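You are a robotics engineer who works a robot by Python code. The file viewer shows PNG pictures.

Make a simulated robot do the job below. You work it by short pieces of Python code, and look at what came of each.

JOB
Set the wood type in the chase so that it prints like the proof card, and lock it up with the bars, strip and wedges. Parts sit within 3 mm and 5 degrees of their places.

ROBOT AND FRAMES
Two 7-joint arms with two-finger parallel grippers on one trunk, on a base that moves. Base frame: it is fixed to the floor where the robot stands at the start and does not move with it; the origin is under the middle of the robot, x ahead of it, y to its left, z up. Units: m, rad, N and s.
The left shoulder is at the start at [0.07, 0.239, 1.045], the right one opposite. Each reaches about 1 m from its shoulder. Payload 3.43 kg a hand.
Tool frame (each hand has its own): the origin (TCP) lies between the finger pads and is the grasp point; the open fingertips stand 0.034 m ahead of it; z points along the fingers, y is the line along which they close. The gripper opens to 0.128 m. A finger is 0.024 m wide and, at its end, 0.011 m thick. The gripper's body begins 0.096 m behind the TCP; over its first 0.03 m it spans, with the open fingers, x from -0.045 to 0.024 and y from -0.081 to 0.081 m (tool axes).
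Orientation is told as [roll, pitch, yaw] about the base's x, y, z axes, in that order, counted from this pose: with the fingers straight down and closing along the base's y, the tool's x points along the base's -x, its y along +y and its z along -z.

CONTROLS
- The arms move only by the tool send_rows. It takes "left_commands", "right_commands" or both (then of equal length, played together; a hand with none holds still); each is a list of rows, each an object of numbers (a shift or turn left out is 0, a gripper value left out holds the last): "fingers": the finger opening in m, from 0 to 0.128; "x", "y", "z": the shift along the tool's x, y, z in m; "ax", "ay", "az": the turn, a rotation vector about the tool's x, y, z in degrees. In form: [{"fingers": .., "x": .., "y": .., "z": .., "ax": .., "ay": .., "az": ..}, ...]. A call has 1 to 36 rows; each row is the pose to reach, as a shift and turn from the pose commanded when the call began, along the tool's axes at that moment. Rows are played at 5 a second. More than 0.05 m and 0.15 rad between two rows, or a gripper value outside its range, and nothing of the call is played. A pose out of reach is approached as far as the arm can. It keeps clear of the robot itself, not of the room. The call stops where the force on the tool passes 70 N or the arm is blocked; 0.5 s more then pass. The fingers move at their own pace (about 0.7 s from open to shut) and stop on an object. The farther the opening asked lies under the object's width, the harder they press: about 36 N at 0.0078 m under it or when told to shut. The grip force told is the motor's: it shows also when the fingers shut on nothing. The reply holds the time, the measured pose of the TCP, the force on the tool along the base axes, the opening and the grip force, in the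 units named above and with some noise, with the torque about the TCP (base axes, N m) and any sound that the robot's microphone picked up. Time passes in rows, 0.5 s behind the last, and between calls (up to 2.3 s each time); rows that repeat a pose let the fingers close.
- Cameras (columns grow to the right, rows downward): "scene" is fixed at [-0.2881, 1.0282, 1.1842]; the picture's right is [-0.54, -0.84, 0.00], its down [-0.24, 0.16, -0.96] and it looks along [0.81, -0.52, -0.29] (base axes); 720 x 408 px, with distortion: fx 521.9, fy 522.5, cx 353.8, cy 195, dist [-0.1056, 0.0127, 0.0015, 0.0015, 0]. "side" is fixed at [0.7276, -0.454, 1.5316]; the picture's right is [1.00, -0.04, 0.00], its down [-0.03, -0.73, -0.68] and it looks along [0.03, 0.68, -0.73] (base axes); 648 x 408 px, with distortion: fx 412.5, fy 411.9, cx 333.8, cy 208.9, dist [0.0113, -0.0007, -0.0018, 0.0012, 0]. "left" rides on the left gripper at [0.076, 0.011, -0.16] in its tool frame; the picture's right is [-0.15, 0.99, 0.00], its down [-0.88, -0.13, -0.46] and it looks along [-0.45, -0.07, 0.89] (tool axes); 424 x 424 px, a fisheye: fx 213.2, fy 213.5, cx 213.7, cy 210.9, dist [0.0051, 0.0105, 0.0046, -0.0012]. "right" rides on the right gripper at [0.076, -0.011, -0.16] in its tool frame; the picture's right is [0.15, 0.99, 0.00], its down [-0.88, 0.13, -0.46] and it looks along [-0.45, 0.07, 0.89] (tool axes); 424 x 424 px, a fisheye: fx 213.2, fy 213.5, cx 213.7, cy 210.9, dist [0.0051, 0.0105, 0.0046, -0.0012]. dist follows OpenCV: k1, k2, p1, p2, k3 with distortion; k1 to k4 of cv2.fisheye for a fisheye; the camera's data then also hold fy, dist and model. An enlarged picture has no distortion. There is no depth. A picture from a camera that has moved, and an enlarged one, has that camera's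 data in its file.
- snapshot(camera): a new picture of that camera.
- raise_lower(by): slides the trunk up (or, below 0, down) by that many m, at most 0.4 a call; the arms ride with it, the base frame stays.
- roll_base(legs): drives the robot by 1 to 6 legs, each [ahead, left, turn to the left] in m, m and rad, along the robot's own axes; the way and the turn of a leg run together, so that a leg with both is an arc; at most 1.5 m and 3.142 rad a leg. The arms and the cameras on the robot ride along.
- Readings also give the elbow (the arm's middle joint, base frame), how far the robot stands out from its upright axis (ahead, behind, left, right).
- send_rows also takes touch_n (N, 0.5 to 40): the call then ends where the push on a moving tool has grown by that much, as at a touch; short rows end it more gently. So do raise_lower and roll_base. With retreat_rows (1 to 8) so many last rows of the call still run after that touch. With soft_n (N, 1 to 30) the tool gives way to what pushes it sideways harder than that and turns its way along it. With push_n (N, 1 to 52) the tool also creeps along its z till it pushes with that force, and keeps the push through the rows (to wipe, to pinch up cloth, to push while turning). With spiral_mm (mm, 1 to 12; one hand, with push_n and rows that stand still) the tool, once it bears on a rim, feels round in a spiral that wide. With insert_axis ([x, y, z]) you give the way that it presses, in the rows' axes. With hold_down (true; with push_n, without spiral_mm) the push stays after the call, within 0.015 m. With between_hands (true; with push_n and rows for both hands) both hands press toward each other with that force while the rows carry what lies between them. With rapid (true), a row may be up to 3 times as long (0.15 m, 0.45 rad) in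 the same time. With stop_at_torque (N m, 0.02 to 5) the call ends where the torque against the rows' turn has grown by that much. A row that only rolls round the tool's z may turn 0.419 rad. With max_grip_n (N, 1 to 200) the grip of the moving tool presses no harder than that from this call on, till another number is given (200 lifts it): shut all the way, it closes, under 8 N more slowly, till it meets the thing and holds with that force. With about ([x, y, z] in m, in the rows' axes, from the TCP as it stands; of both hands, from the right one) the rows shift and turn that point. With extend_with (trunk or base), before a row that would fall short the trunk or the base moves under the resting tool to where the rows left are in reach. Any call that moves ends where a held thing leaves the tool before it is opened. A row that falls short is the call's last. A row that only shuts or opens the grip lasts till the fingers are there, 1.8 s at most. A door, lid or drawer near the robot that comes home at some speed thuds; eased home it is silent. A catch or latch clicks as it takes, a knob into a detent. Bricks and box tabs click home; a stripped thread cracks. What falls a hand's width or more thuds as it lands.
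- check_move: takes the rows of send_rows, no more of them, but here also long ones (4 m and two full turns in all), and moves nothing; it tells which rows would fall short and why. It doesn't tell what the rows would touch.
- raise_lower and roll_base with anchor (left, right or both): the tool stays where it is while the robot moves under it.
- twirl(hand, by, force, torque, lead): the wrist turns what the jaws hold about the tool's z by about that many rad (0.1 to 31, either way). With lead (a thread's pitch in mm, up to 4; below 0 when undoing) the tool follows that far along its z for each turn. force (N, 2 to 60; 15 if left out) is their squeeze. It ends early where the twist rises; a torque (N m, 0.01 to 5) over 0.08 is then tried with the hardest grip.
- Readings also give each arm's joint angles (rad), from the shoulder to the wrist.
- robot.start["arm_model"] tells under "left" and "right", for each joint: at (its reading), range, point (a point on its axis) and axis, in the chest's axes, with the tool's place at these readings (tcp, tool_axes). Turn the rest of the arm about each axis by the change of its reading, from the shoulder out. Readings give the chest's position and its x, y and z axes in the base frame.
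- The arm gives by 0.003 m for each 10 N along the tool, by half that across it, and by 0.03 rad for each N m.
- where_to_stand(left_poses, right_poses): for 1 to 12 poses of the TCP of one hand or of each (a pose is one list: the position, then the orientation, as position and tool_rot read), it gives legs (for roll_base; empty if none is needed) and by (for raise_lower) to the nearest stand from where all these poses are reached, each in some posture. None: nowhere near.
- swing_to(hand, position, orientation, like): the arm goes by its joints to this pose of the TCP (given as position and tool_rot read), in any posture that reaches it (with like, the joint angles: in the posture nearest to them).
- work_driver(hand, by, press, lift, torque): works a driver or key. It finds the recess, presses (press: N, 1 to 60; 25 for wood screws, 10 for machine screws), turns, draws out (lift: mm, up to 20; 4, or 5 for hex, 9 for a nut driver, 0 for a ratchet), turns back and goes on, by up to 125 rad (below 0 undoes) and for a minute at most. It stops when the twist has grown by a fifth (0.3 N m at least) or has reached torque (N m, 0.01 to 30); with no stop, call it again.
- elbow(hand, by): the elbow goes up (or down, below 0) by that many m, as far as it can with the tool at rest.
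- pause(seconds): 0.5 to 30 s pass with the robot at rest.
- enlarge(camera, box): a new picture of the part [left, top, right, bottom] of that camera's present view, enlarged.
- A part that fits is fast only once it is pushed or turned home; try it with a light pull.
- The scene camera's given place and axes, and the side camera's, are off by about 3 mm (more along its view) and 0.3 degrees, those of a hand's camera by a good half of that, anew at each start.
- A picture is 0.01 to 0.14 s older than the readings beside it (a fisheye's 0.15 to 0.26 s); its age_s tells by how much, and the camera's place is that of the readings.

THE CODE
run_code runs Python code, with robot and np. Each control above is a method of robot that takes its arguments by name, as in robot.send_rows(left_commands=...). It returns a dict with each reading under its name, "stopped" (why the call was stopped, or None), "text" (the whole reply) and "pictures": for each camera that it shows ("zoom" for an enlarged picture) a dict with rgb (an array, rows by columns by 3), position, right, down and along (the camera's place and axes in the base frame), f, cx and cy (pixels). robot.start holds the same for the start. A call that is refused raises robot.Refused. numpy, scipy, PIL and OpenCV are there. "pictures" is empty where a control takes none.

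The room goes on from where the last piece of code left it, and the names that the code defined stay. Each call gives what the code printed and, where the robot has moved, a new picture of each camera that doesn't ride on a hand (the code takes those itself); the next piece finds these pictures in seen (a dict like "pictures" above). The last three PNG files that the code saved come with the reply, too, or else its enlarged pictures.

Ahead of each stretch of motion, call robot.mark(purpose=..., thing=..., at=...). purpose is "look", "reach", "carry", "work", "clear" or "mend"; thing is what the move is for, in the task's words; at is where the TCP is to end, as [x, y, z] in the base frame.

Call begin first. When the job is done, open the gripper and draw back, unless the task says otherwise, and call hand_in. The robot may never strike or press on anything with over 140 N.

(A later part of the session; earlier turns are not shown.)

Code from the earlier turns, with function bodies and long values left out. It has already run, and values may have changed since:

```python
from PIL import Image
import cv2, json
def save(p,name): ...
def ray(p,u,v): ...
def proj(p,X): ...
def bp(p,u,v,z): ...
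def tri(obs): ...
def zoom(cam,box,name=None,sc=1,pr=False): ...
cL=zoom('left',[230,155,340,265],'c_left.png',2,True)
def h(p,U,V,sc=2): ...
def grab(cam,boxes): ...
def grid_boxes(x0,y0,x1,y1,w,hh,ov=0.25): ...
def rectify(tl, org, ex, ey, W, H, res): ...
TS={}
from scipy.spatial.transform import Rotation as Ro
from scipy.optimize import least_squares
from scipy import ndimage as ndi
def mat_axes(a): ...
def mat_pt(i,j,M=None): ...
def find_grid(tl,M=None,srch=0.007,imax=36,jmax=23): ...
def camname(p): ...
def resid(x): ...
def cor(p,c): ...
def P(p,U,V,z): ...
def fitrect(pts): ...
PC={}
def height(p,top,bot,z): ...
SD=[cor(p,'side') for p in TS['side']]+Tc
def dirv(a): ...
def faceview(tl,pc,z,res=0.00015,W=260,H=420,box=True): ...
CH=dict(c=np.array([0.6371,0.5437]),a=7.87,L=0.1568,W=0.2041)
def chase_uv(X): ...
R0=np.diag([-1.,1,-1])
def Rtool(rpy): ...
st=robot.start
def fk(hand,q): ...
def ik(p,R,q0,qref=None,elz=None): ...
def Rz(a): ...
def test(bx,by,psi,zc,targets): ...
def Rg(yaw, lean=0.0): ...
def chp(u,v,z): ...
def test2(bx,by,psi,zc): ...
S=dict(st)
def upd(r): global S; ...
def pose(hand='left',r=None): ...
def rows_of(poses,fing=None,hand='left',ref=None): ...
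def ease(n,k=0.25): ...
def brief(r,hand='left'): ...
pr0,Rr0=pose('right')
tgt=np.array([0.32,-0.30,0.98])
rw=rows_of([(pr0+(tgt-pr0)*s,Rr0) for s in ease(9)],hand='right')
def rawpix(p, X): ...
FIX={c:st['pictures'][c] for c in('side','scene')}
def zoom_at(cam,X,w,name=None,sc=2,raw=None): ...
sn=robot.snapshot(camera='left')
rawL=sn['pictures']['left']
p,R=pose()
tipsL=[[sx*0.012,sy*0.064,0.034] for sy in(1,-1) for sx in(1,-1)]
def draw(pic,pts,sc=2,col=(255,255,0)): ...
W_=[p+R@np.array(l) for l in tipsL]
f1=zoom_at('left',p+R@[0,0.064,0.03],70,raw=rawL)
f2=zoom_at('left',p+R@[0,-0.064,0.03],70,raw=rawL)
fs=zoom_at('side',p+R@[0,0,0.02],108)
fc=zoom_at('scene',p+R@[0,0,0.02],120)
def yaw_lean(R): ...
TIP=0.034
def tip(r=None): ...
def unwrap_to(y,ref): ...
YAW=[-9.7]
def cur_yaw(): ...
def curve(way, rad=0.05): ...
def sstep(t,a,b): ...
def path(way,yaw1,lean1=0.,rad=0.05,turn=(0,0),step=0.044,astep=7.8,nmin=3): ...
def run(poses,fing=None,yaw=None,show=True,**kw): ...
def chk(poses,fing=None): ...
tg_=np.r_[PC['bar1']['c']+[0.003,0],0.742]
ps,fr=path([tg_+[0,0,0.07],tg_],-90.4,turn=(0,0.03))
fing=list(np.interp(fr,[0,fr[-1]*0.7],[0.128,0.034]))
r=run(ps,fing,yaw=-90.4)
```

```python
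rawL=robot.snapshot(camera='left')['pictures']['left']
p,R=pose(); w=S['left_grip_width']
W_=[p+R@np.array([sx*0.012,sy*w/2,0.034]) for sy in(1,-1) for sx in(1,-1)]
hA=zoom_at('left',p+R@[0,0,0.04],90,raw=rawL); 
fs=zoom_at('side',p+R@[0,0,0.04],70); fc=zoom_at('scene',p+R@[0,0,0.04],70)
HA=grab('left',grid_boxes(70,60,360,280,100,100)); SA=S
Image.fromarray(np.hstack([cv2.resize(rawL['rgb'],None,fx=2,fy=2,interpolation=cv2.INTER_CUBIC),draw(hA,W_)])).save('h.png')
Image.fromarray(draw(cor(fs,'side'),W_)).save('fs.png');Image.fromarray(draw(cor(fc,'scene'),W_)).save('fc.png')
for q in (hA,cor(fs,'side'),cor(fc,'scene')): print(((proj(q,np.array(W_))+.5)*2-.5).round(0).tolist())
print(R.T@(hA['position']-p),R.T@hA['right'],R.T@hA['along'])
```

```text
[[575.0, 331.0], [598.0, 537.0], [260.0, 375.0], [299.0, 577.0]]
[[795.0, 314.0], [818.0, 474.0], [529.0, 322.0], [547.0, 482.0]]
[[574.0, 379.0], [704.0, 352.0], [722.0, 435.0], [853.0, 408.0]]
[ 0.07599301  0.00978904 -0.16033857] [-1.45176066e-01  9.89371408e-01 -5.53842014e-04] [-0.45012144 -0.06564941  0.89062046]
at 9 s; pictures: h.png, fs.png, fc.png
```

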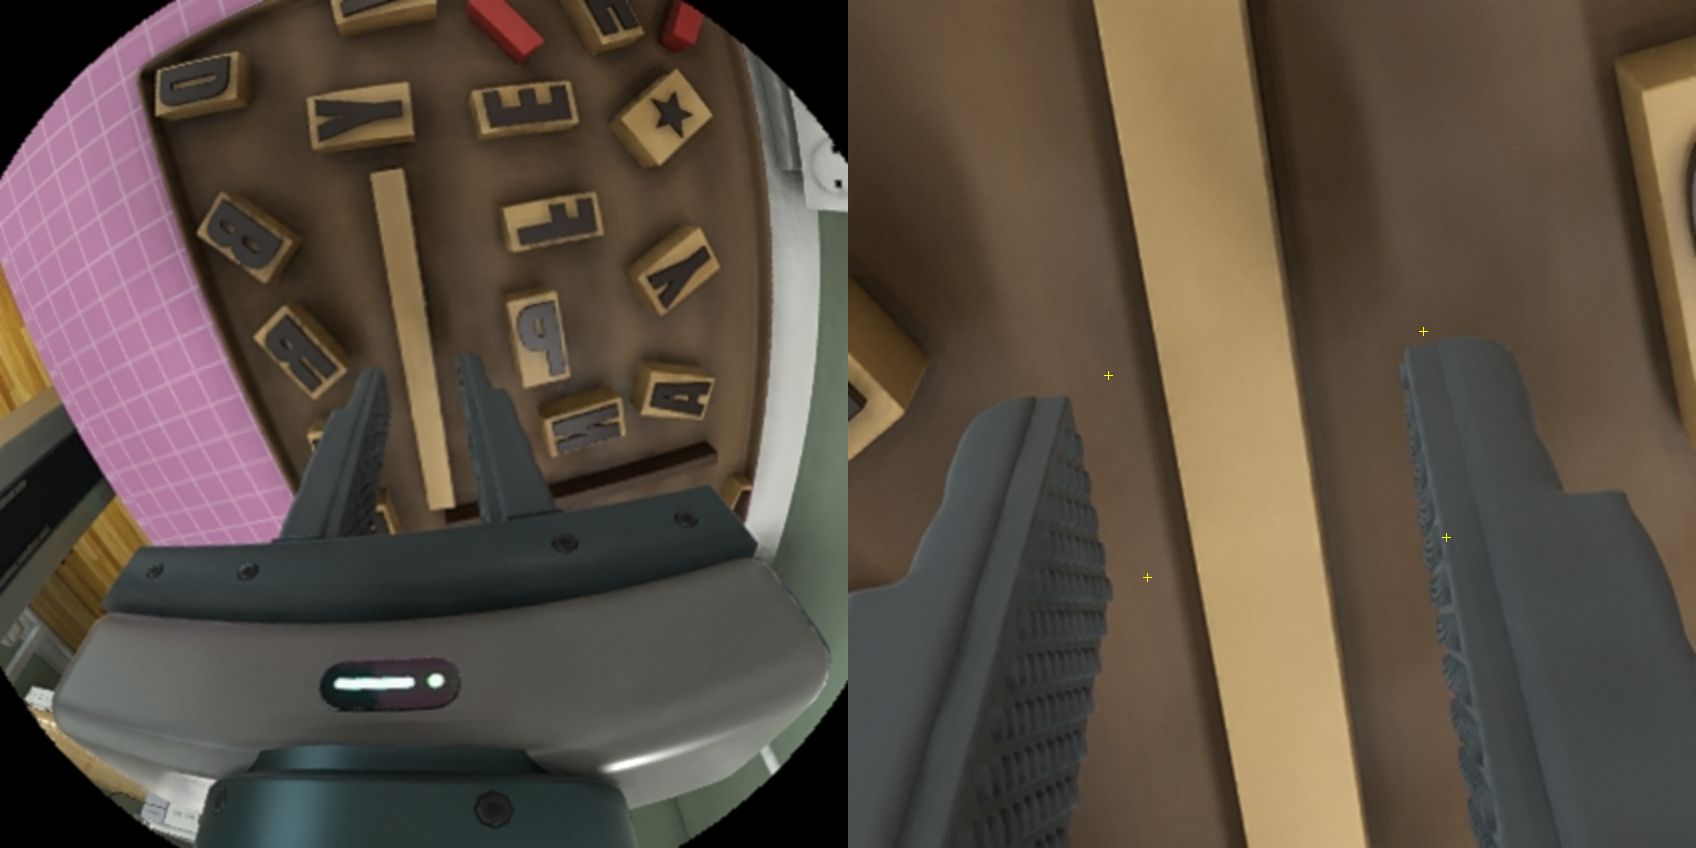

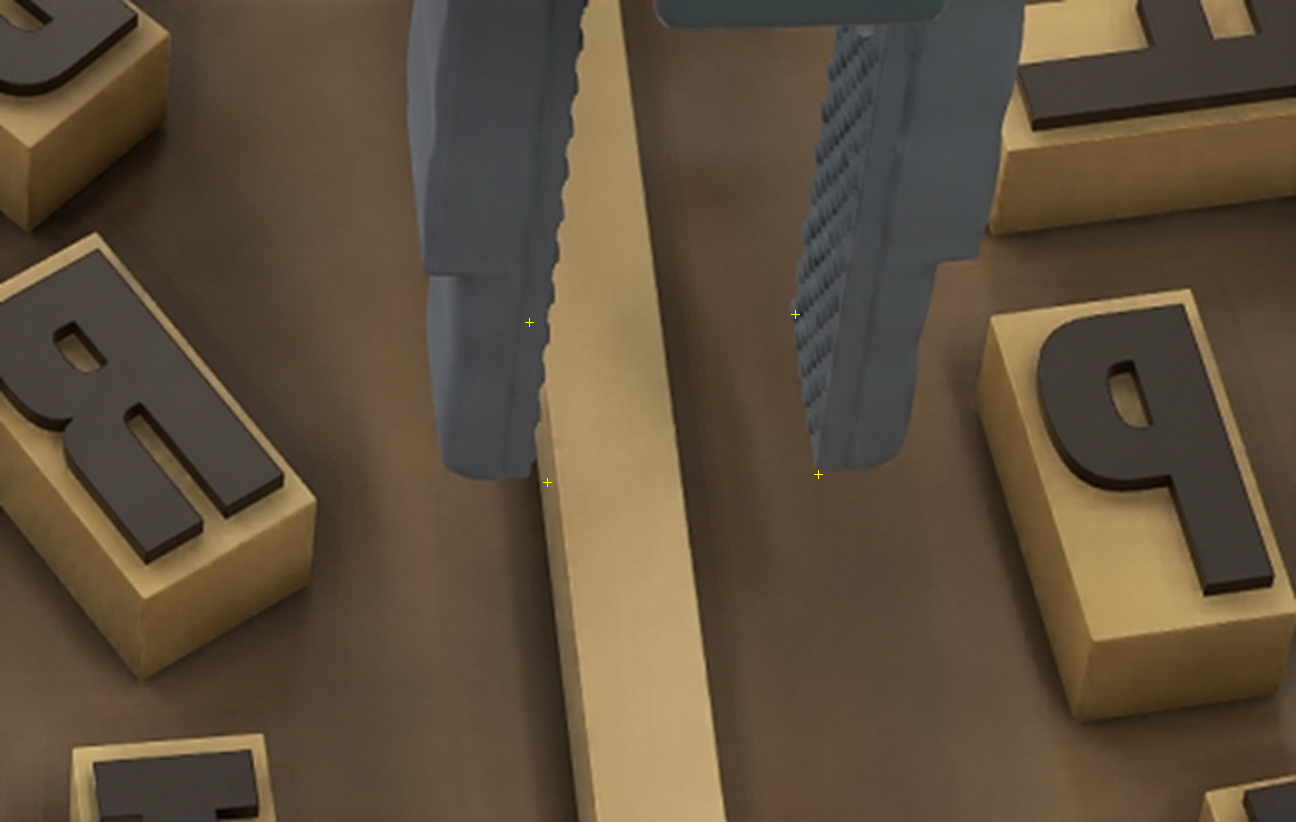

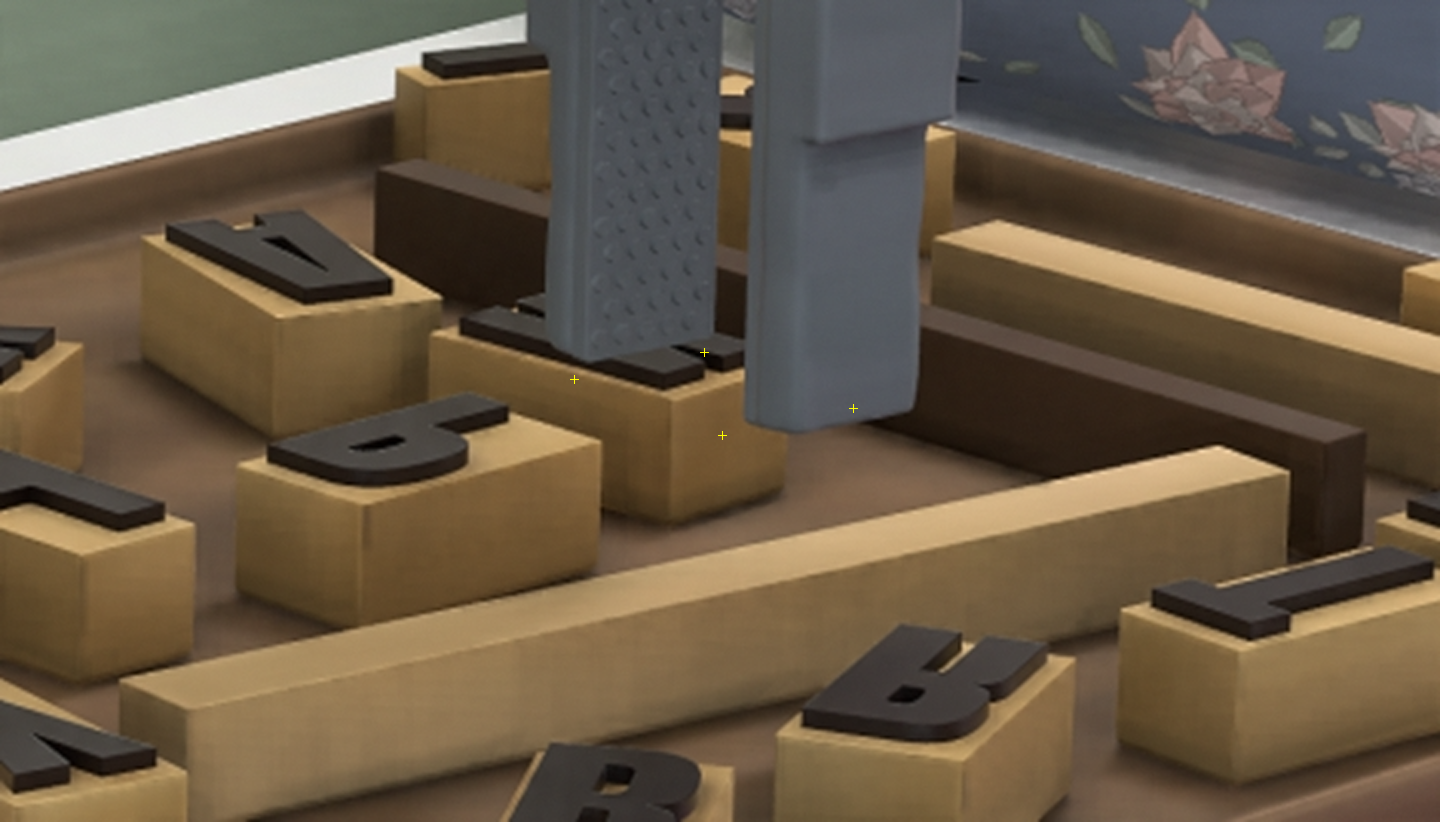

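```python
def campose(p): return p['position'],np.stack([p['right'],p['down'],p['along']],1)
def setcam(p,t,R):
    q=dict(p); q['position']=np.array(t); q['right'],q['down'],q['along']=R[:,0],R[:,1],R[:,2]; return q
cp=[campose(q) for q in HA]
print('noise pos',np.std([c[0] for c in cp],0)*1000,'rot',np.std([Ro.from_matrix(c[1]@cp[0][1].T).as_rotvec() for c in cp],0))
def gray(p):
    if 'g' not in p: p['g']=ndi.gaussian_filter(p['rgb'].astype(np.float32)@np.array([0.5,0.45,0.05],np.float32),0.8)
    return p['g']
def sample_edge(tl,A,B,nrm,win,pol=1,seg=0.005,thr=4,res=0.00005,trim=0.0015):
    """edge points near the 3D segment AB; nrm = outward normal (in which the edge is searched). pol=1: inside brighter. returns list of (param s, cam dir, offset, strength, pic)"""
    L=np.linalg.norm(B-A); e=(B-A)/L; n=max(1,int(round((L-2*trim)/seg))); out=[]
    ds=np.arange(-win-0.0006,win+0.0006+1e-9,res)
    for k in range(n):
        s0=trim+(L-2*trim)*k/n; s1=trim+(L-2*trim)*(k+1)/n; ss=np.linspace(s0,s1,12)
        X=A+ss[:,None,None]*e+ds[None,:,None]*nrm; bp_=None;bm=2
        for p in tl:
            if (X[0,0]-p['position'])@p['along']<0.03: continue
            uv=proj(p,X[[0,0,-1,-1],[0,-1,0,-1]]); hh,ww=p['rgb'].shape[:2]
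            m=min(uv[:,0].min(),ww-1-uv[:,0].max(),uv[:,1].min(),hh-1-uv[:,1].max())
            if m>2: m=min(m,40)+p['f']/10
            if m>bm: bm=m;bp_=p
        if bp_ is None: continue
        uv=proj(bp_,X); pr=ndi.map_coordinates(gray(bp_),[uv[...,1],uv[...,0]],order=1).mean(0)
        g=-ndi.gaussian_filter1d(pr,0.00018/res,order=1)*(0.0006/res)
        g=np.abs(g) if pol==0 else g*pol
        ok=np.abs(ds)<=win; pk=[i for i in range(1,len(ds)-1) if ok[i] and g[i]>=g[i-1] and g[i]>g[i+1] and g[i]>thr]
        if not pk: continue
        i=max(pk,key=lambda i:min(g[i],40)*np.exp(-0.5*(ds[i]/(win*0.8))**2)); d=ds[i]+res*0.5*(g[i-1]-g[i+1])/(g[i-1]-2*g[i]+g[i+1])
        Xm=A+(s0+s1)/2*e+d*nrm; t,R=campose(bp_); v=R.T@(Xm-t)
        out.append(((s0+s1)/2/L,v/np.linalg.norm(v),d,g[i],bp_))
    return out
def rect_edges(c,a,L,W,z):
    u=dirv(a);v=dirv(a+90);c=np.r_[c[:2],z]
    return [(c+u*L/2-v*W/2,c+u*L/2+v*W/2,u),(c-u*L/2-v*W/2,c-u*L/2+v*W/2,-u),(c-u*L/2+v*W/2,c+u*L/2+v*W/2,v),(c-u*L/2-v*W/2,c+u*L/2-v*W/2,-v)]
for k in PC: PC[k]['z']=0.7180 if k in('bar1','bar2','strip') else 0.7214 if k in('w1','w2') else 0.7198
def edge_res(t,R,dirs,edges,idx):
    # distance (m) in the plane between measured points and model edges
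    D=dirs@R.T; A=np.array([e[0] for e in edges])[idx]; N=np.array([e[2] for e in edges])[idx]
    X=t+D*((A[:,2]-t[2])/D[:,2])[:,None]; return ((X-A)*N).sum(1)
def collect(tl,edges,win,pol=1,**kw):
    dirs=[];idx=[]
    for i,(A,B,n) in enumerate(edges):
        for m in sample_edge(tl,A,B,n,win,pol[i] if hasattr(pol,'__len__') else pol,**kw): dirs.append(m[1]);idx.append(i)
    return np.array(dirs).reshape(-1,3),np.array(idx,int)
def fit_piece(tl,pc,wins=(0.0012,0.0007),size=False,pol=1,sides=None,**kw):
    pc=dict(pc); t,R=campose(tl[0])
    for win in wins:
        ed=rect_edges(pc['c'],pc['a'],pc['L'],pc['W'],pc['z']); dirs,idx=collect(tl,ed,win,pol,**kw)
        if sides is not None: k=np.isin(idx,sides);dirs=dirs[k];idx=idx[k]
        if len(idx)<4: pc['n']=0;return pc
        def f(x):
            r=edge_res(t,R,dirs,rect_edges(pc['c']+x[:2]/1000,pc['a']+x[2],pc['L']+x[3]/1000,pc['W']+x[4]/1000,pc['z']),idx)*1000
            return np.r_[r,x[:3]*0.03,x[3:]*(0.1 if size else 20)]
        s=least_squares(f,np.zeros(5),loss='cauchy',f_scale=max(0.12,win*150)); x=s.x
        pc['c']=pc['c']+x[:2]/1000;pc['a']+=x[2]
        if size: pc['L']+=x[3]/1000;pc['W']+=x[4]/1000
        r=s.fun[:-5]; pc['n']=[int(((idx==i)&(abs(r)<0.25)).sum()) for i in range(4)]; pc['rms']=float(np.median(abs(r)))
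    return pc
def show(k,v): print(k,v['c'].round(4),round(v['a'],1),round(v['L']*1000,1),round(v['W']*1000,1),v.get('n'),round(v.get('rms',0),2))
PC2={k:fit_piece(SD,v,size=True) for k,v in PC.items()}
for k in PC: show(k,PC2[k])
def fit_cam(tl,t,R,pcs,wins=(0.004,0.002,0.001,0.0007)):
    ed=[e for v in pcs for e in rect_edges(v['c'],v['a'],v['L'],v['W'],v['z'])]
    for win in wins:
        tl2=[setcam(p,t,R) for p in tl]; dirs,idx=collect(tl2,ed,win,1,seg=0.008)
        f=lambda x: edge_res(t+x[:3]/1000,Ro.from_rotvec(x[3:]/200).as_matrix()@R,dirs,ed,idx)*1000
        s=least_squares(f,np.zeros(6),loss='cauchy',f_scale=max(0.15,win*200)); t=t+s.x[:3]/1000;R=Ro.from_rotvec(s.x[3:]/200).as_matrix()@R
        print(win,len(idx),np.median(abs(s.fun)).round(3),s.x.round(2))
    return t,R
for q in HA: gray(q)
t0_=np.mean([c[0] for c in cp],0);R0c=Ro.from_matrix([c[1] for c in cp]).mean().as_matrix()
vis=['D','Y1','B','E','F','star','R','P1','Y2','A2','N','bar1']
tA,RA=fit_cam(HA,t0_+[0.002,0,0.003],R0c,[PC2[k] for k in vis])
print((tA-t0_)*1000,np.degrees(Ro.from_matrix(RA@R0c.T).as_rotvec()))
def ortho(tl,c,z,W,H,res,pcs=(),ang=0,lines=()):
    up=dirv(ang);rt=dirv(ang-90);org=np.r_[c[:2],z]+up*H/2*res-rt*W/2*res
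    im=rectify(tl,org,rt,-up,W,H,res); px=lambda X:(int(round((X-org)@rt/res*16)),int(round(-(X-org)@up/res*16)))
    for v in pcs:
        for A,B,n in rect_edges(v['c'],v['a'],v['L'],v['W'],z): cv2.line(im,px(A),px(B),v.get('col',(0,255,0)),1,cv2.LINE_AA,4)
    for A,B in lines: cv2.line(im,px(A),px(B),(0,255,255),1,cv2.LINE_AA,4)
    return im
Image.fromarray(ortho([setcam(q,tA,RA) for q in HA],[0.88,0.12],0.7198,1200,1400,0.00025,PC2.values())).save('o.png')
```

```text
noise pos [1.11022302e-13 2.77555756e-14 3.33066907e-13] rot [2.46519033e-32 2.46519033e-32 0.00000000e+00]
D [0.7535 0.2531] 169.2 49.9 27.4 [5, 5, 4, 9] 0.05
A1 [0.8566 0.2761] 3.0 49.9 28.9 [5, 4, 7, 8] 0.03
Y1 [0.836  0.2079] 176.4 50.1 28.0 [4, 5, 9, 9] 0.06
B [0.7646 0.1601] 131.9 49.9 27.3 [5, 5, 9, 9] 0.02
E [0.9171 0.2012] 4.1 49.9 23.5 [4, 4, 8, 4] 0.03
F [0.9239 0.1407] 6.7 49.9 23.1 [4, 4, 9, 9] 0.04
H1 [0.9676 0.264 ] -71.2 50.1 27.4 [5, 5, 9, 9] 0.03
star [0.9958 0.1974] -141.2 50.0 32.1 [6, 6, 9, 9] 0.02
R [0.7804 0.0906] 121.0 49.9 27.0 [5, 5, 9, 9] 0.01
T [0.7844 0.0169] 92.6 49.9 24.0 [4, 4, 8, 9] 0.01
P1 [0.9108 0.0774] 96.8 49.9 27.0 [5, 5, 9, 9] 0.01
Y2 [0.9978 0.1101] -146.7 49.8 27.8 [5, 5, 9, 9] 0.04
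A2 [1.0016 0.0322] 168.4 49.9 29.0 [5, 5, 9, 9] 0.02
N [0.9376 0.0198] 9.6 49.8 27.2 [5, 5, 9, 9] 0.01
H2 [ 0.795  -0.0428] 93.8 49.9 27.0 [5, 5, 9, 9] 0.02
P2 [ 0.8788 -0.1265] 2.4 49.9 27.0 [5, 5, 9, 9] 0.01
heart [ 1.027  -0.0884] 7.2 49.9 32.0 [6, 6, 9, 9] 0.01
I [ 1.0776 -0.0797] 77.5 49.9 13.0 [2, 2, 9, 9] 0.01
bar1 [0.8438 0.075 ] 89.7 203.0 15.9 [3, 3, 39, 40] 0.02
bar2 [ 0.8627 -0.0879] 8.0 203.0 15.8 [3, 3, 40, 40] 0.04
strip [ 0.9447 -0.0342] 6.5 202.7 9.9 [0, 1, 2, 40] 0.01
w1 [0.914  0.2489] 124.3 39.7 14.0 [2, 2, 7, 7] 0.01
w2 [1.0214 0.2621] 63.5 40.2 14.6 [2, 2, 7, 7] 0.01
0.004 215 0.081 [-0.84 -1.76 -3.96  0.32 -0.33  0.05]
0.002 211 0.069 [ 0.13  0.01 -0.03 -0.04  0.1  -0.03]
0.001 212 0.067 [ 0.08  0.04  0.   -0.04  0.07 -0.  ]
0.0007 212 0.066 [ 0.04  0.03 -0.   -0.03  0.04 -0.  ]
[ 1.41671956 -1.68631214 -0.99166102] [ 0.06358406 -0.0370021   0.00622359]
at 9 s; pictures: o.png
```

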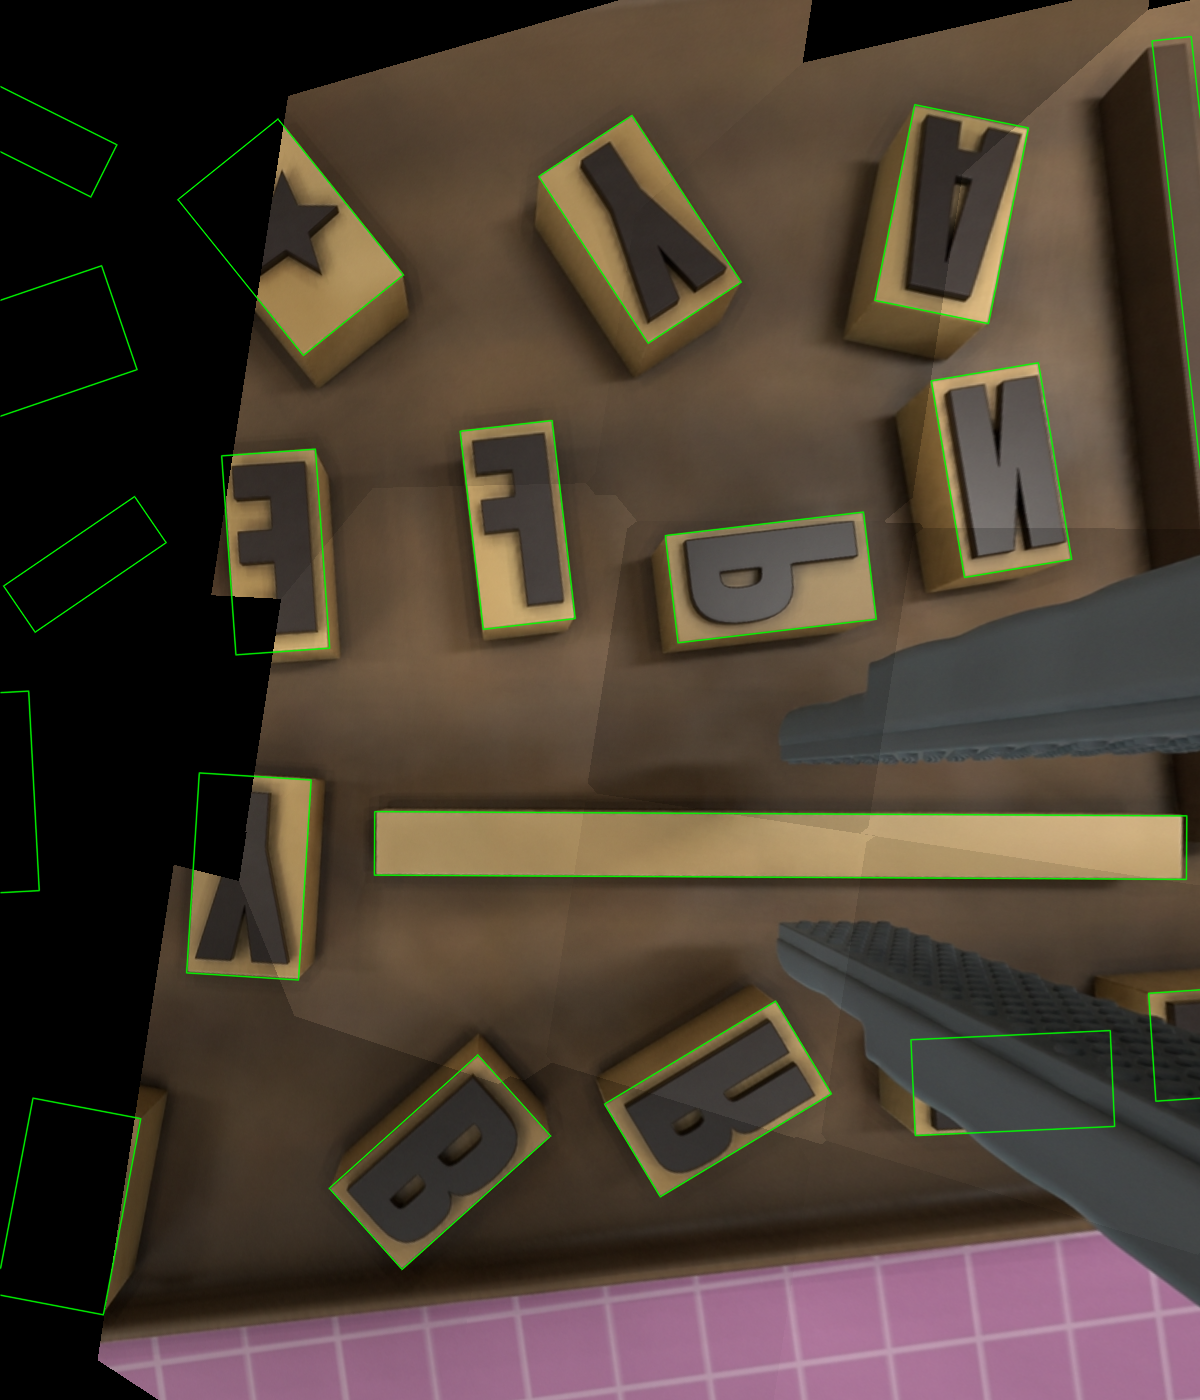

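```python
for k in PC2:
    v=PC2[k]
    if k in('bar1','bar2'): v['L'],v['W']=0.203,0.016
    elif k=='strip': v['L'],v['W']=0.203,0.010
    elif k in('w1','w2'): v['L'],v['W']=0.040,0.014
    else: v['L'],v['W']=0.050,{'D':.027,'B':.027,'H1':.027,'E':.023}.get(k,round(v['W'],3))
PC={k:(fit_piece(SD,v) if k!='strip' else v) for k,v in PC2.items()}
Rms=[Rtool(st['left_tool_rot']).T@campose(st['pictures']['left'] if 'left' in st['pictures'] else cL)[1],pose()[1].T@campose(hA)[1]]
print(Rms[0].round(4),Rms[1].round(4))
az=np.radians(8.35);tl_=np.radians(27.0)
al=np.array([-np.sin(tl_)*np.cos(az),-np.sin(tl_)*np.sin(az),np.cos(tl_)]);rt=np.array([-np.sin(az),np.cos(az),0]);RM=np.stack([rt,np.cross(al,rt),al],1);print(RM.round(4))
ob=[(f2,377,320,1,-1,.1279),(f2,447,553,-1,-1,.1279),(f1,362,335,1,1,.1279),(f1,359,572,-1,1,.1279),(hA,219,397,1,-1,.0337),(hA,262,597,-1,-1,.0337),(hA,559,350,1,1,.0337)]
obf=[(cor(fs,'side'),819,467,-1,1),(cor(fs,'side'),531,475,-1,-1),(cor(fc,'scene'),590,361,1,1),(cor(fc,'scene'),713,335,-1,1),(cor(fc,'scene'),746,420,1,-1)]
def fm(x):
    m=x[:3]/1000;Rm=Ro.from_rotvec(x[3:6]/1000).as_matrix()@RM;dl,hw=x[6]/1000,x[7]/1000;r=[]
    for pic,U,V,sx,sy,w in ob:
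        d=np.array([((U+.5)/2-.5-pic['cx'])/pic['f'],((V+.5)/2-.5-pic['cy'])/pic['f'],1]);d=Rm@d/np.linalg.norm(d)
        r+=list(np.cross(np.array([sx*hw,sy*(w/2+dl),TIP])-m,d)*1000/0.4)
    Rt=RA@Rm.T; pt=tA-Rt@m
    for pic,U,V,sx,sy in obf:
        o,d=ray(*h(pic,U,V)); r+=list(np.cross(pt+Rt@[sx*hw,sy*(0.0337/2+dl),TIP]-o,d)*1000/0.4)
    return np.r_[r,x[3:6]/2.5]
s=least_squares(fm,[76,11,-160,0,0,0,1,11.5]);print(s.x.round(2),(s.fun*0.4).round(1))
MM=s.x[:3]/1000;RM=Ro.from_rotvec(s.x[3:6]/1000).as_matrix()@RM
def tool_from_cam(t,R): Rt=R@RM.T; return t-Rt@MM,Rt
pt,Rt=tool_from_cam(tA,RA); print('tip W',pt+Rt[:,2]*TIP,yaw_lean(Rt),'tip reading',tip())
# chase from the side camera
CS=[cor(q,'side') for q in TS['side']]; CC=[cor(q,'scene') for q in TS['scene']]
for nm,tl in(('side',CS),('scene',CC)):
    a=fit_piece(tl,dict(CH,z=0.7135),size=True,pol=0,thr=1.2,seg=0.012,wins=(0.001,0.0007));show(nm+' in',a)
    a=fit_piece(tl,dict(CH,z=0.7135,L=0.1892,W=0.2360),size=True,pol=0,thr=1.2,seg=0.012,wins=(0.001,0.0007));show(nm+' out',a)
```

```text
[[-0.1474 -0.8811 -0.4494]
 [ 0.9891 -0.1308 -0.0681]
 [ 0.0012 -0.4545  0.8907]] [[-1.452e-01 -8.811e-01 -4.501e-01]
 [ 9.894e-01 -1.296e-01 -6.560e-02]
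 [-6.000e-04 -4.548e-01  8.906e-01]]
[[-0.1452 -0.8816 -0.4492]
 [ 0.9894 -0.1294 -0.0659]
 [ 0.     -0.454   0.891 ]]
[  75.87   12.89 -156.6    -0.5     0.37    0.57    0.93   11.5 ] [-0.2  0.1 -0.   0.1 -0.2 -0.1 -0.  -0.1  0.   0.3  0.2  0.1  0.2  0.1
  0.1 -0.  -0.4 -0.1 -0.2  0.  -0.1  0.2 -0.3 -0.1  0.3 -0.1 -0.   0.1
  0.2 -0.2  0.   0.1 -0.   0.1  0.1 -0.1 -0.1  0.1  0.1]
tip W [0.846632   0.0722033  0.74635963] (np.float64(-90.37472281763658), np.float64(0.18735688654639884)) tip reading [0.84816527 0.07379825 0.74360017]
side in [0.6372 0.5435] 7.9 157.8 203.8 [17, 15, 13, 13] 0.02
side out [0.6373 0.5445] 8.0 189.4 236.7 [19, 19, 16, 16] 0.03
scene in [0.6369 0.5441] 7.9 157.2 203.7 [10, 17, 12, 12] 0.08
scene out [0.6372 0.5432] 7.9 188.8 235.9 [3, 19, 15, 15] 0.03
at 9 s; pictures: none, as the robot has not moved
```

```python
def rpose(r=None):
    r=r or S; return np.array(r['left_position'],float),Rtool(r['left_tool_rot'])
EST=[pt.copy(),Rt.copy()]; OFF=[EST[0]-rpose()[0]]
def pose(hand='left',r=None):
    if hand=='left' and r is None: return EST[0].copy(),EST[1].copy()
    r=r or S; return np.array(r[hand+'_position'],float),Rtool(r[hand+'_tool_rot'])
def run(poses,fing=None,yaw=None,show=True,**kw):
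    r=upd(robot.send_rows(left_commands=rows_of(poses,fing),**kw))
    if r['stopped']:
        p,R=rpose(); EST[0]=p+OFF[0]; EST[1]=R
    else:
        EST[0],EST[1]=poses[-1][0].copy(),poses[-1][1].copy()
        if yaw is not None: YAW[0]=yaw
    if show:
        print(f"t{r['t']} stop={r['stopped']} tipW {tip().round(4)} read-est {((rpose()[0]+OFF[0]-EST[0])*1000).round(1)} F {r['left_wrist_force']} T {r['left_torque']} w {r['left_grip_width']} g {r['left_finger_force']} q {np.degrees(r['left_joint angles']).round(0).astype(int).tolist()} el {np.round(r['left_elbow'],2)}")
    ex=[l for l in r['text'].split('\n') if not l.startswith(('t:','left_','right_','trunk','robot x','stands','chest','left joints allow'))]
    if ex: print('   >>',ex)
    return r
def tp(x,yaw,lean=0.):
    R=Rg(yaw,lean); return (np.array(x,float)-R[:,2]*TIP,R)
b=PC['bar1']; yaw=b['a']-180; g=np.r_[b['c'],0.7132]
ps=[tp(g+[0,0,dz],yaw) for dz in (0.022,0.010,0.003,0,0,0)]
robot.mark(purpose='reach',thing='pale bar (head)',at=ps[-1][0].tolist())
r=run(ps,[None,None,None,None,0.009,0.009],yaw=yaw)
def look(center=None,ws=((0,0,0.04,100),),full=False):
    raw=robot.snapshot(camera='left')['pictures']['left']; t,R=campose(raw); p,Rt=tool_from_cam(t,R)
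    tl=[zoom_at('left',p+Rt@np.array(w[:3]),w[3],raw=raw) for w in ws]
    for q in tl: gray(q)
    return raw,tl
raw,tl=look()
fs=zoom_at('side',tip(),70); fc=zoom_at('scene',tip(),70)
p,R=pose(); w=S['left_grip_width']+0.0019
W_=[p+R@np.array([sx*0.0115,sy*w/2,0.034]) for sy in(1,-1) for sx in(1,-1)]
Image.fromarray(draw(cor(fs,'side'),W_)).save('fs.png');Image.fromarray(draw(cor(fc,'scene'),W_)).save('fc.png')
```

```text
t10.3 stop=None tipW [0.8438 0.075  0.7132] read-est [-2.5  1.4  0.4] F [0.1, -1.1, -0.1] T [-0.05, -0.03, -0.02] w 0.01 g 0.0 q [81, 51, -87, 112, 83, -89, -20] el [0.7  0.38 1.  ]
at 10 s; pictures: scene, side, fs.png, fc.png
```

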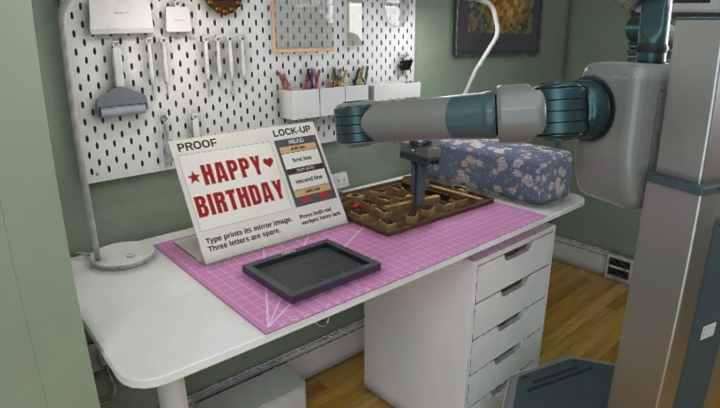

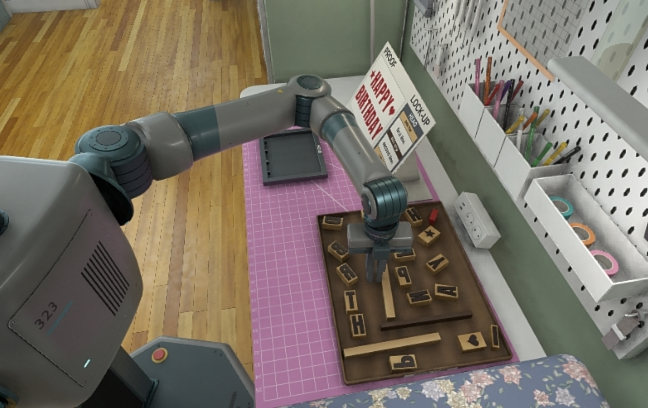

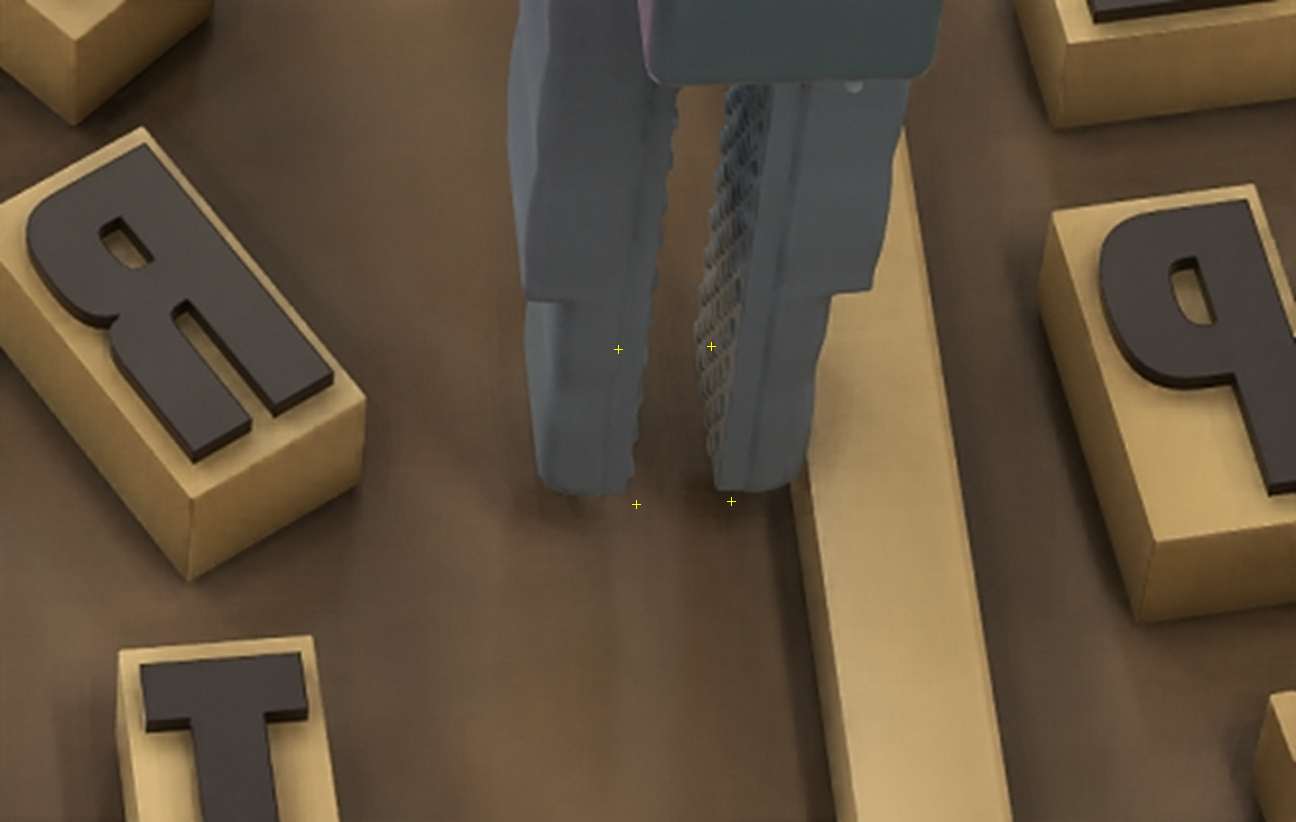

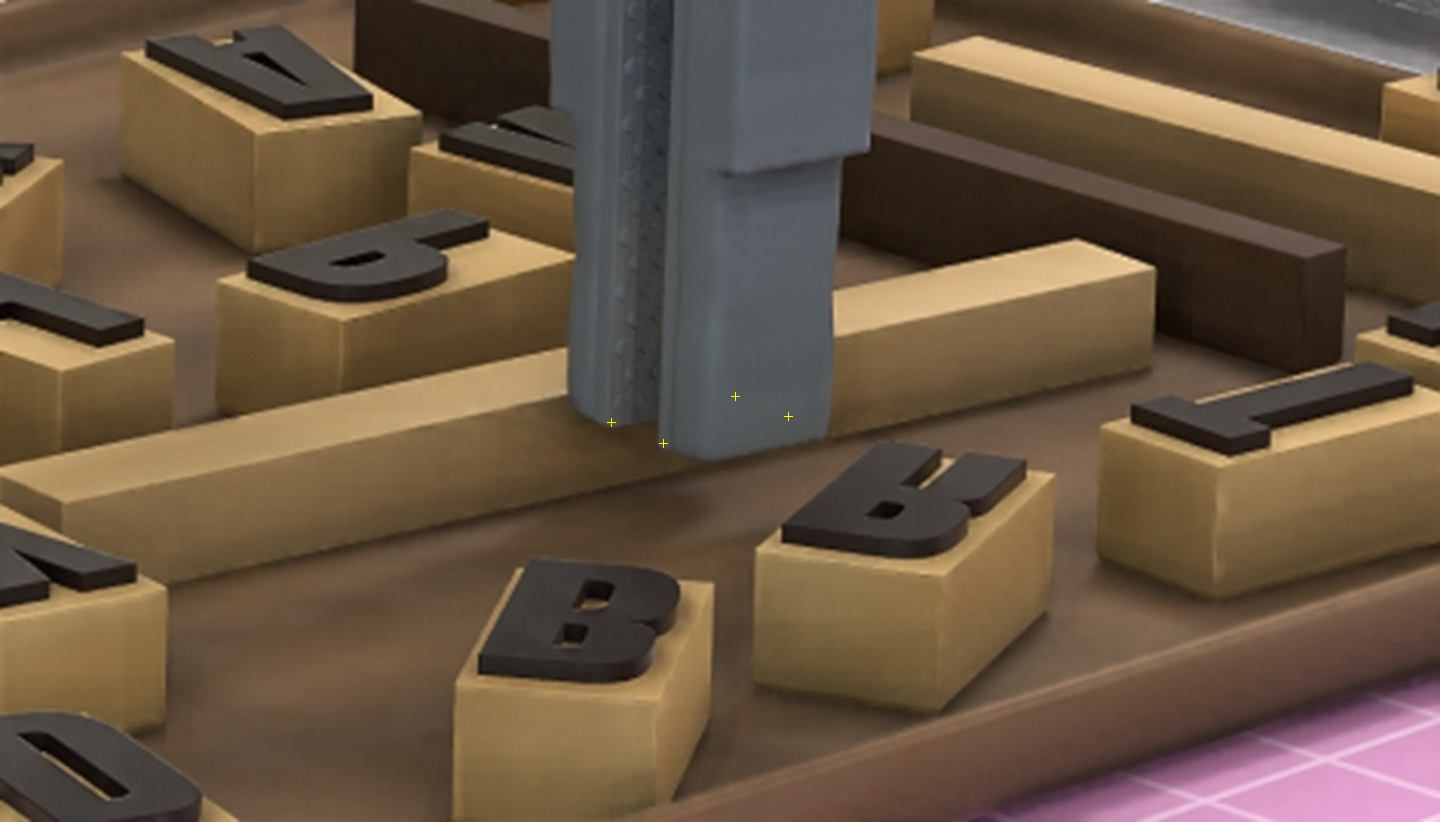

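```python
print(S['text'])
raw=robot.snapshot(camera='left')['pictures']['left']
HB=grab('left',grid_boxes(70,40,360,280,100,100))
for q in HB: gray(q)
t,R=campose(raw); print('pic tool',tool_from_cam(t,R)[0])
tB,RB=fit_cam(HB,t+(tA-t0_),R,[PC[k] for k in vis if k!='bar1'])
print((tB-t)*1000,np.degrees(Ro.from_matrix(RB@R.T).as_rotvec()))
pt,Rt=tool_from_cam(tB,RB); print('tip W',pt+Rt[:,2]*TIP,yaw_lean(Rt))
HBc=[setcam(q,tB,RB) for q in HB]
Image.fromarray(ortho(HBc,[0.88,0.09],0.7180,1200,1000,0.00025,PC.values())).save('o.png')
e1=zoom_at('side',[0.865,-0.02,0.71],54,'e1.png'); e2=zoom_at('scene',[0.86,0.16,0.71],60,'e2.png')
```

```text
t: 10.3
left_position: [0.8428, 0.078, 0.7448]
left_tool_rot: [0.001, 0.008, -1.578]
left_wrist_force: [0.1, -1.1, -0.1]
left_mean force: [0.11, 0.2, 0.13]
left_torque: [-0.05, -0.03, -0.02]
left_grip_width: 0.01
left_finger_force: 0.0
left_joint angles: [1.405, 0.89, -1.515, 1.958, 1.44, -1.548, -0.342]
left_elbow: [0.6995, 0.3832, 0.9988]
right_position: [0.516, -0.4531, 0.9827]
right_tool_rot: [0.002, 0.004, -0.168]
right_wrist_force: [0.9, -0.1, -0.6]
right_mean force: [-0.12, -0.24, 0.19]
right_torque: [0.01, 0.01, -0.02]
right_grip_width: 0.1279
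right_finger_force: 0.1
right_joint angles: [1.988, 1.169, -1.333, 2.513, -0.958, 1.782, -1.71]
right_elbow: [0.3899, -0.753, 1.1287]
left joints allow a turn about the tool's z of: [2.618, -3.316]
trunk travel left (down, up): [-0.525, 0.415]
robot x, y, heading: [0.2494, -0.1037, -0.169]
stands out: [0.623, 0.299, 0.624, 0.692]
chest position: [0.2554, -0.1015, 1.0434]
chest axes: [[0.986, -0.1668, -0.003], [0.1668, 0.986, 0.0003], [0.003, -0.0008, 1.0]]
pic tool [0.84187858 0.0779974  0.74825415]
0.004 161 0.076 [-0.31  0.18 -0.09 -0.16  0.22  0.14]
0.002 163 0.075 [ 0.03 -0.01  0.01  0.01  0.02 -0.01]
0.001 163 0.073 [-0.03 -0.01 -0.01  0.01 -0.03  0.01]
0.0007 165 0.069 [-0.01 -0.01 -0.    0.01 -0.01  0.01]
[ 1.09146652 -1.53329029 -1.09205303] [-0.03671523  0.05814966  0.04058927]
tip W [0.84285417 0.07656574 0.71322225] (np.float64(-90.3714413764847), np.float64(-0.3585510719862252))
at 10 s; pictures: o.png, e1.png, e2.png
```

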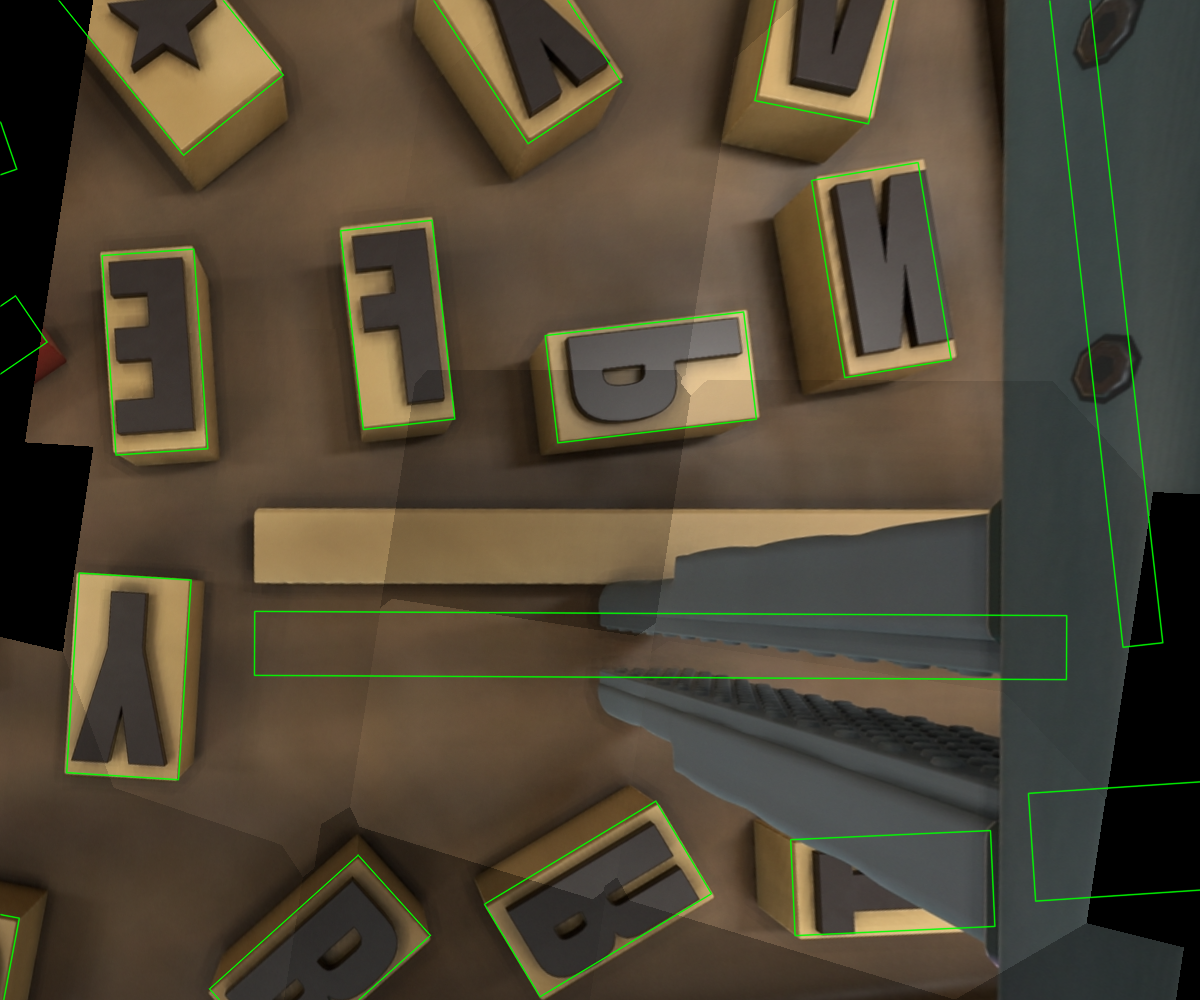

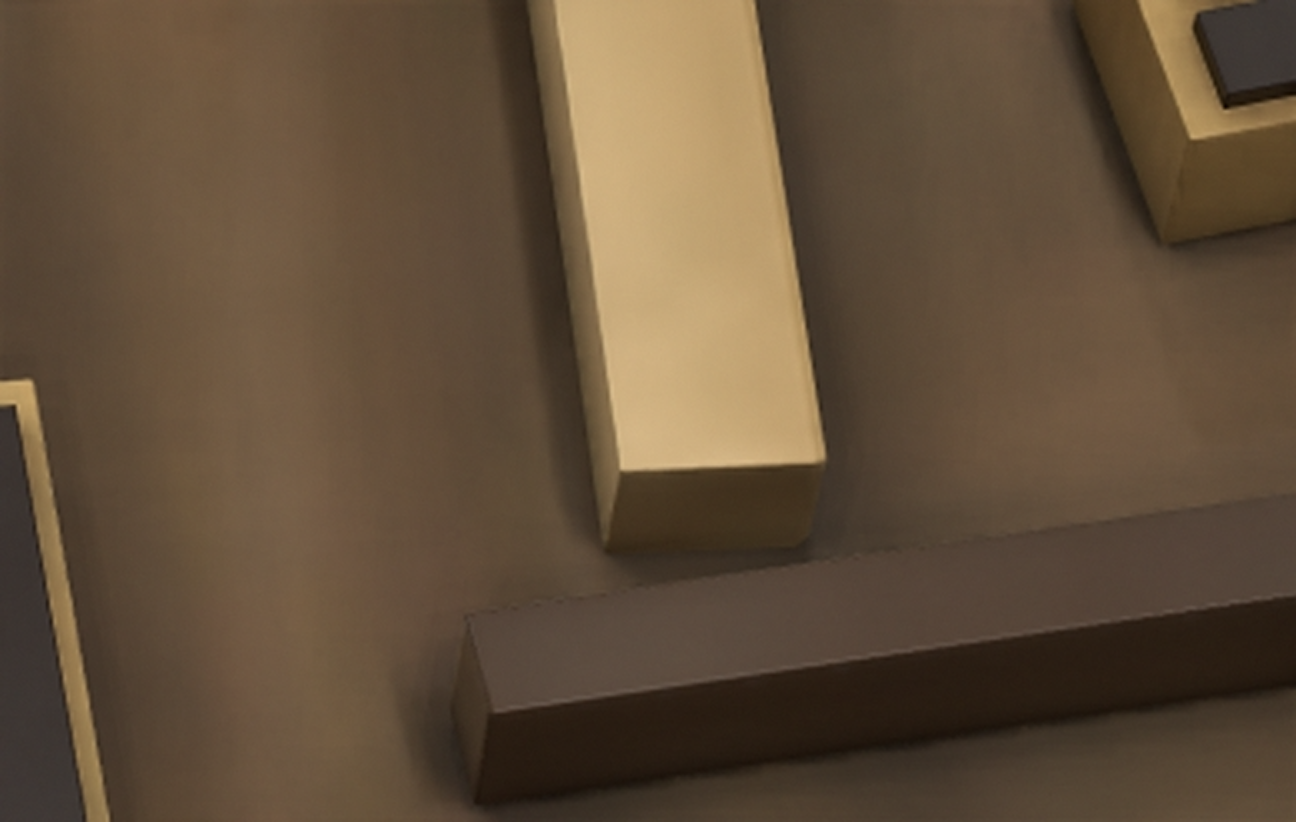

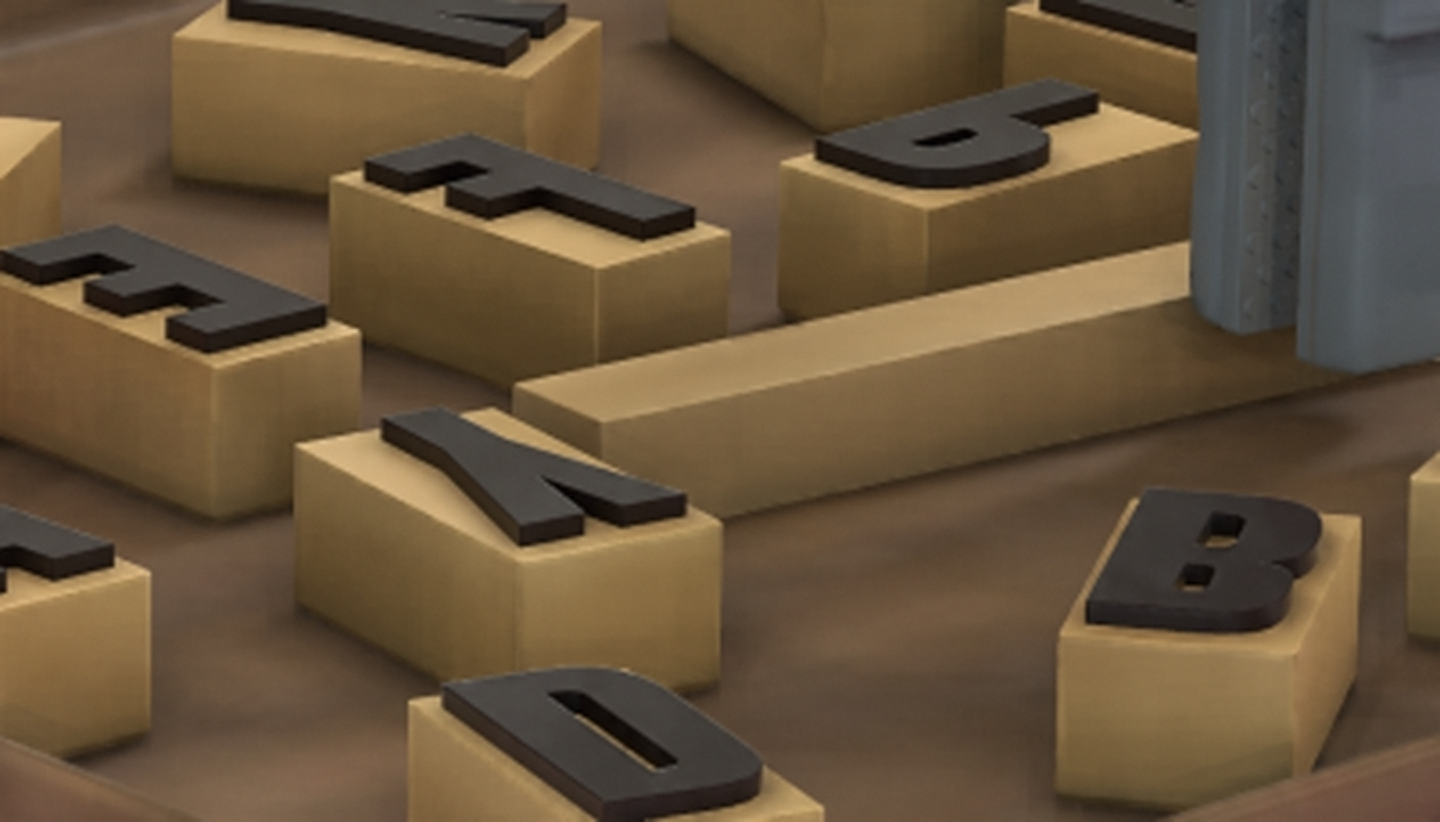

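```python
EST[0],EST[1]=pt.copy(),Rt.copy(); OFF[0]=EST[0]-rpose()[0]
x0=tip(); y0,l0=cur_yaw()
st0=np.array([x0[0],x0[1],0.7098]); rr=np.hypot(18,12);ph0=np.arctan2(12,18)
pts=[st0,st0+[0.0008,0,0]]
for th in np.radians([8,16,25,34,44,54,64]):
    pts.append(st0+np.array([0.8+1.1*(18-rr*np.cos(ph0+th)),0,rr*np.sin(ph0+th)-12])/1000)
pts+=[pts[-1]+[0,0,0.006],pts[-1]+[0,-0.003,0.02]]
ps=[(q-EST[1][:,2]*TIP,EST[1]) for q in pts]
robot.mark(purpose='mend',thing='pale bar that rolled onto its side',at=ps[-1][0].tolist())
r=run(ps,touch_n=8)
e1=zoom_at('side',[0.875,-0.02,0.71],54,'e1.png'); e2=zoom_at('scene',[0.87,0.13,0.71],70,'e2.png')
```

```text
t13.4 stop=None tipW [0.8666 0.0736 0.7392] read-est [ 0.3 -0.8  1.6] F [0.0, 0.1, -0.5] T [0.01, 0.0, -0.01] w 0.01 g 0.1 q [83, 50, -85, 108, 85, -91, -22] el [0.71 0.37 1.01]
at 13 s; pictures: scene, side, e1.png, e2.png
```

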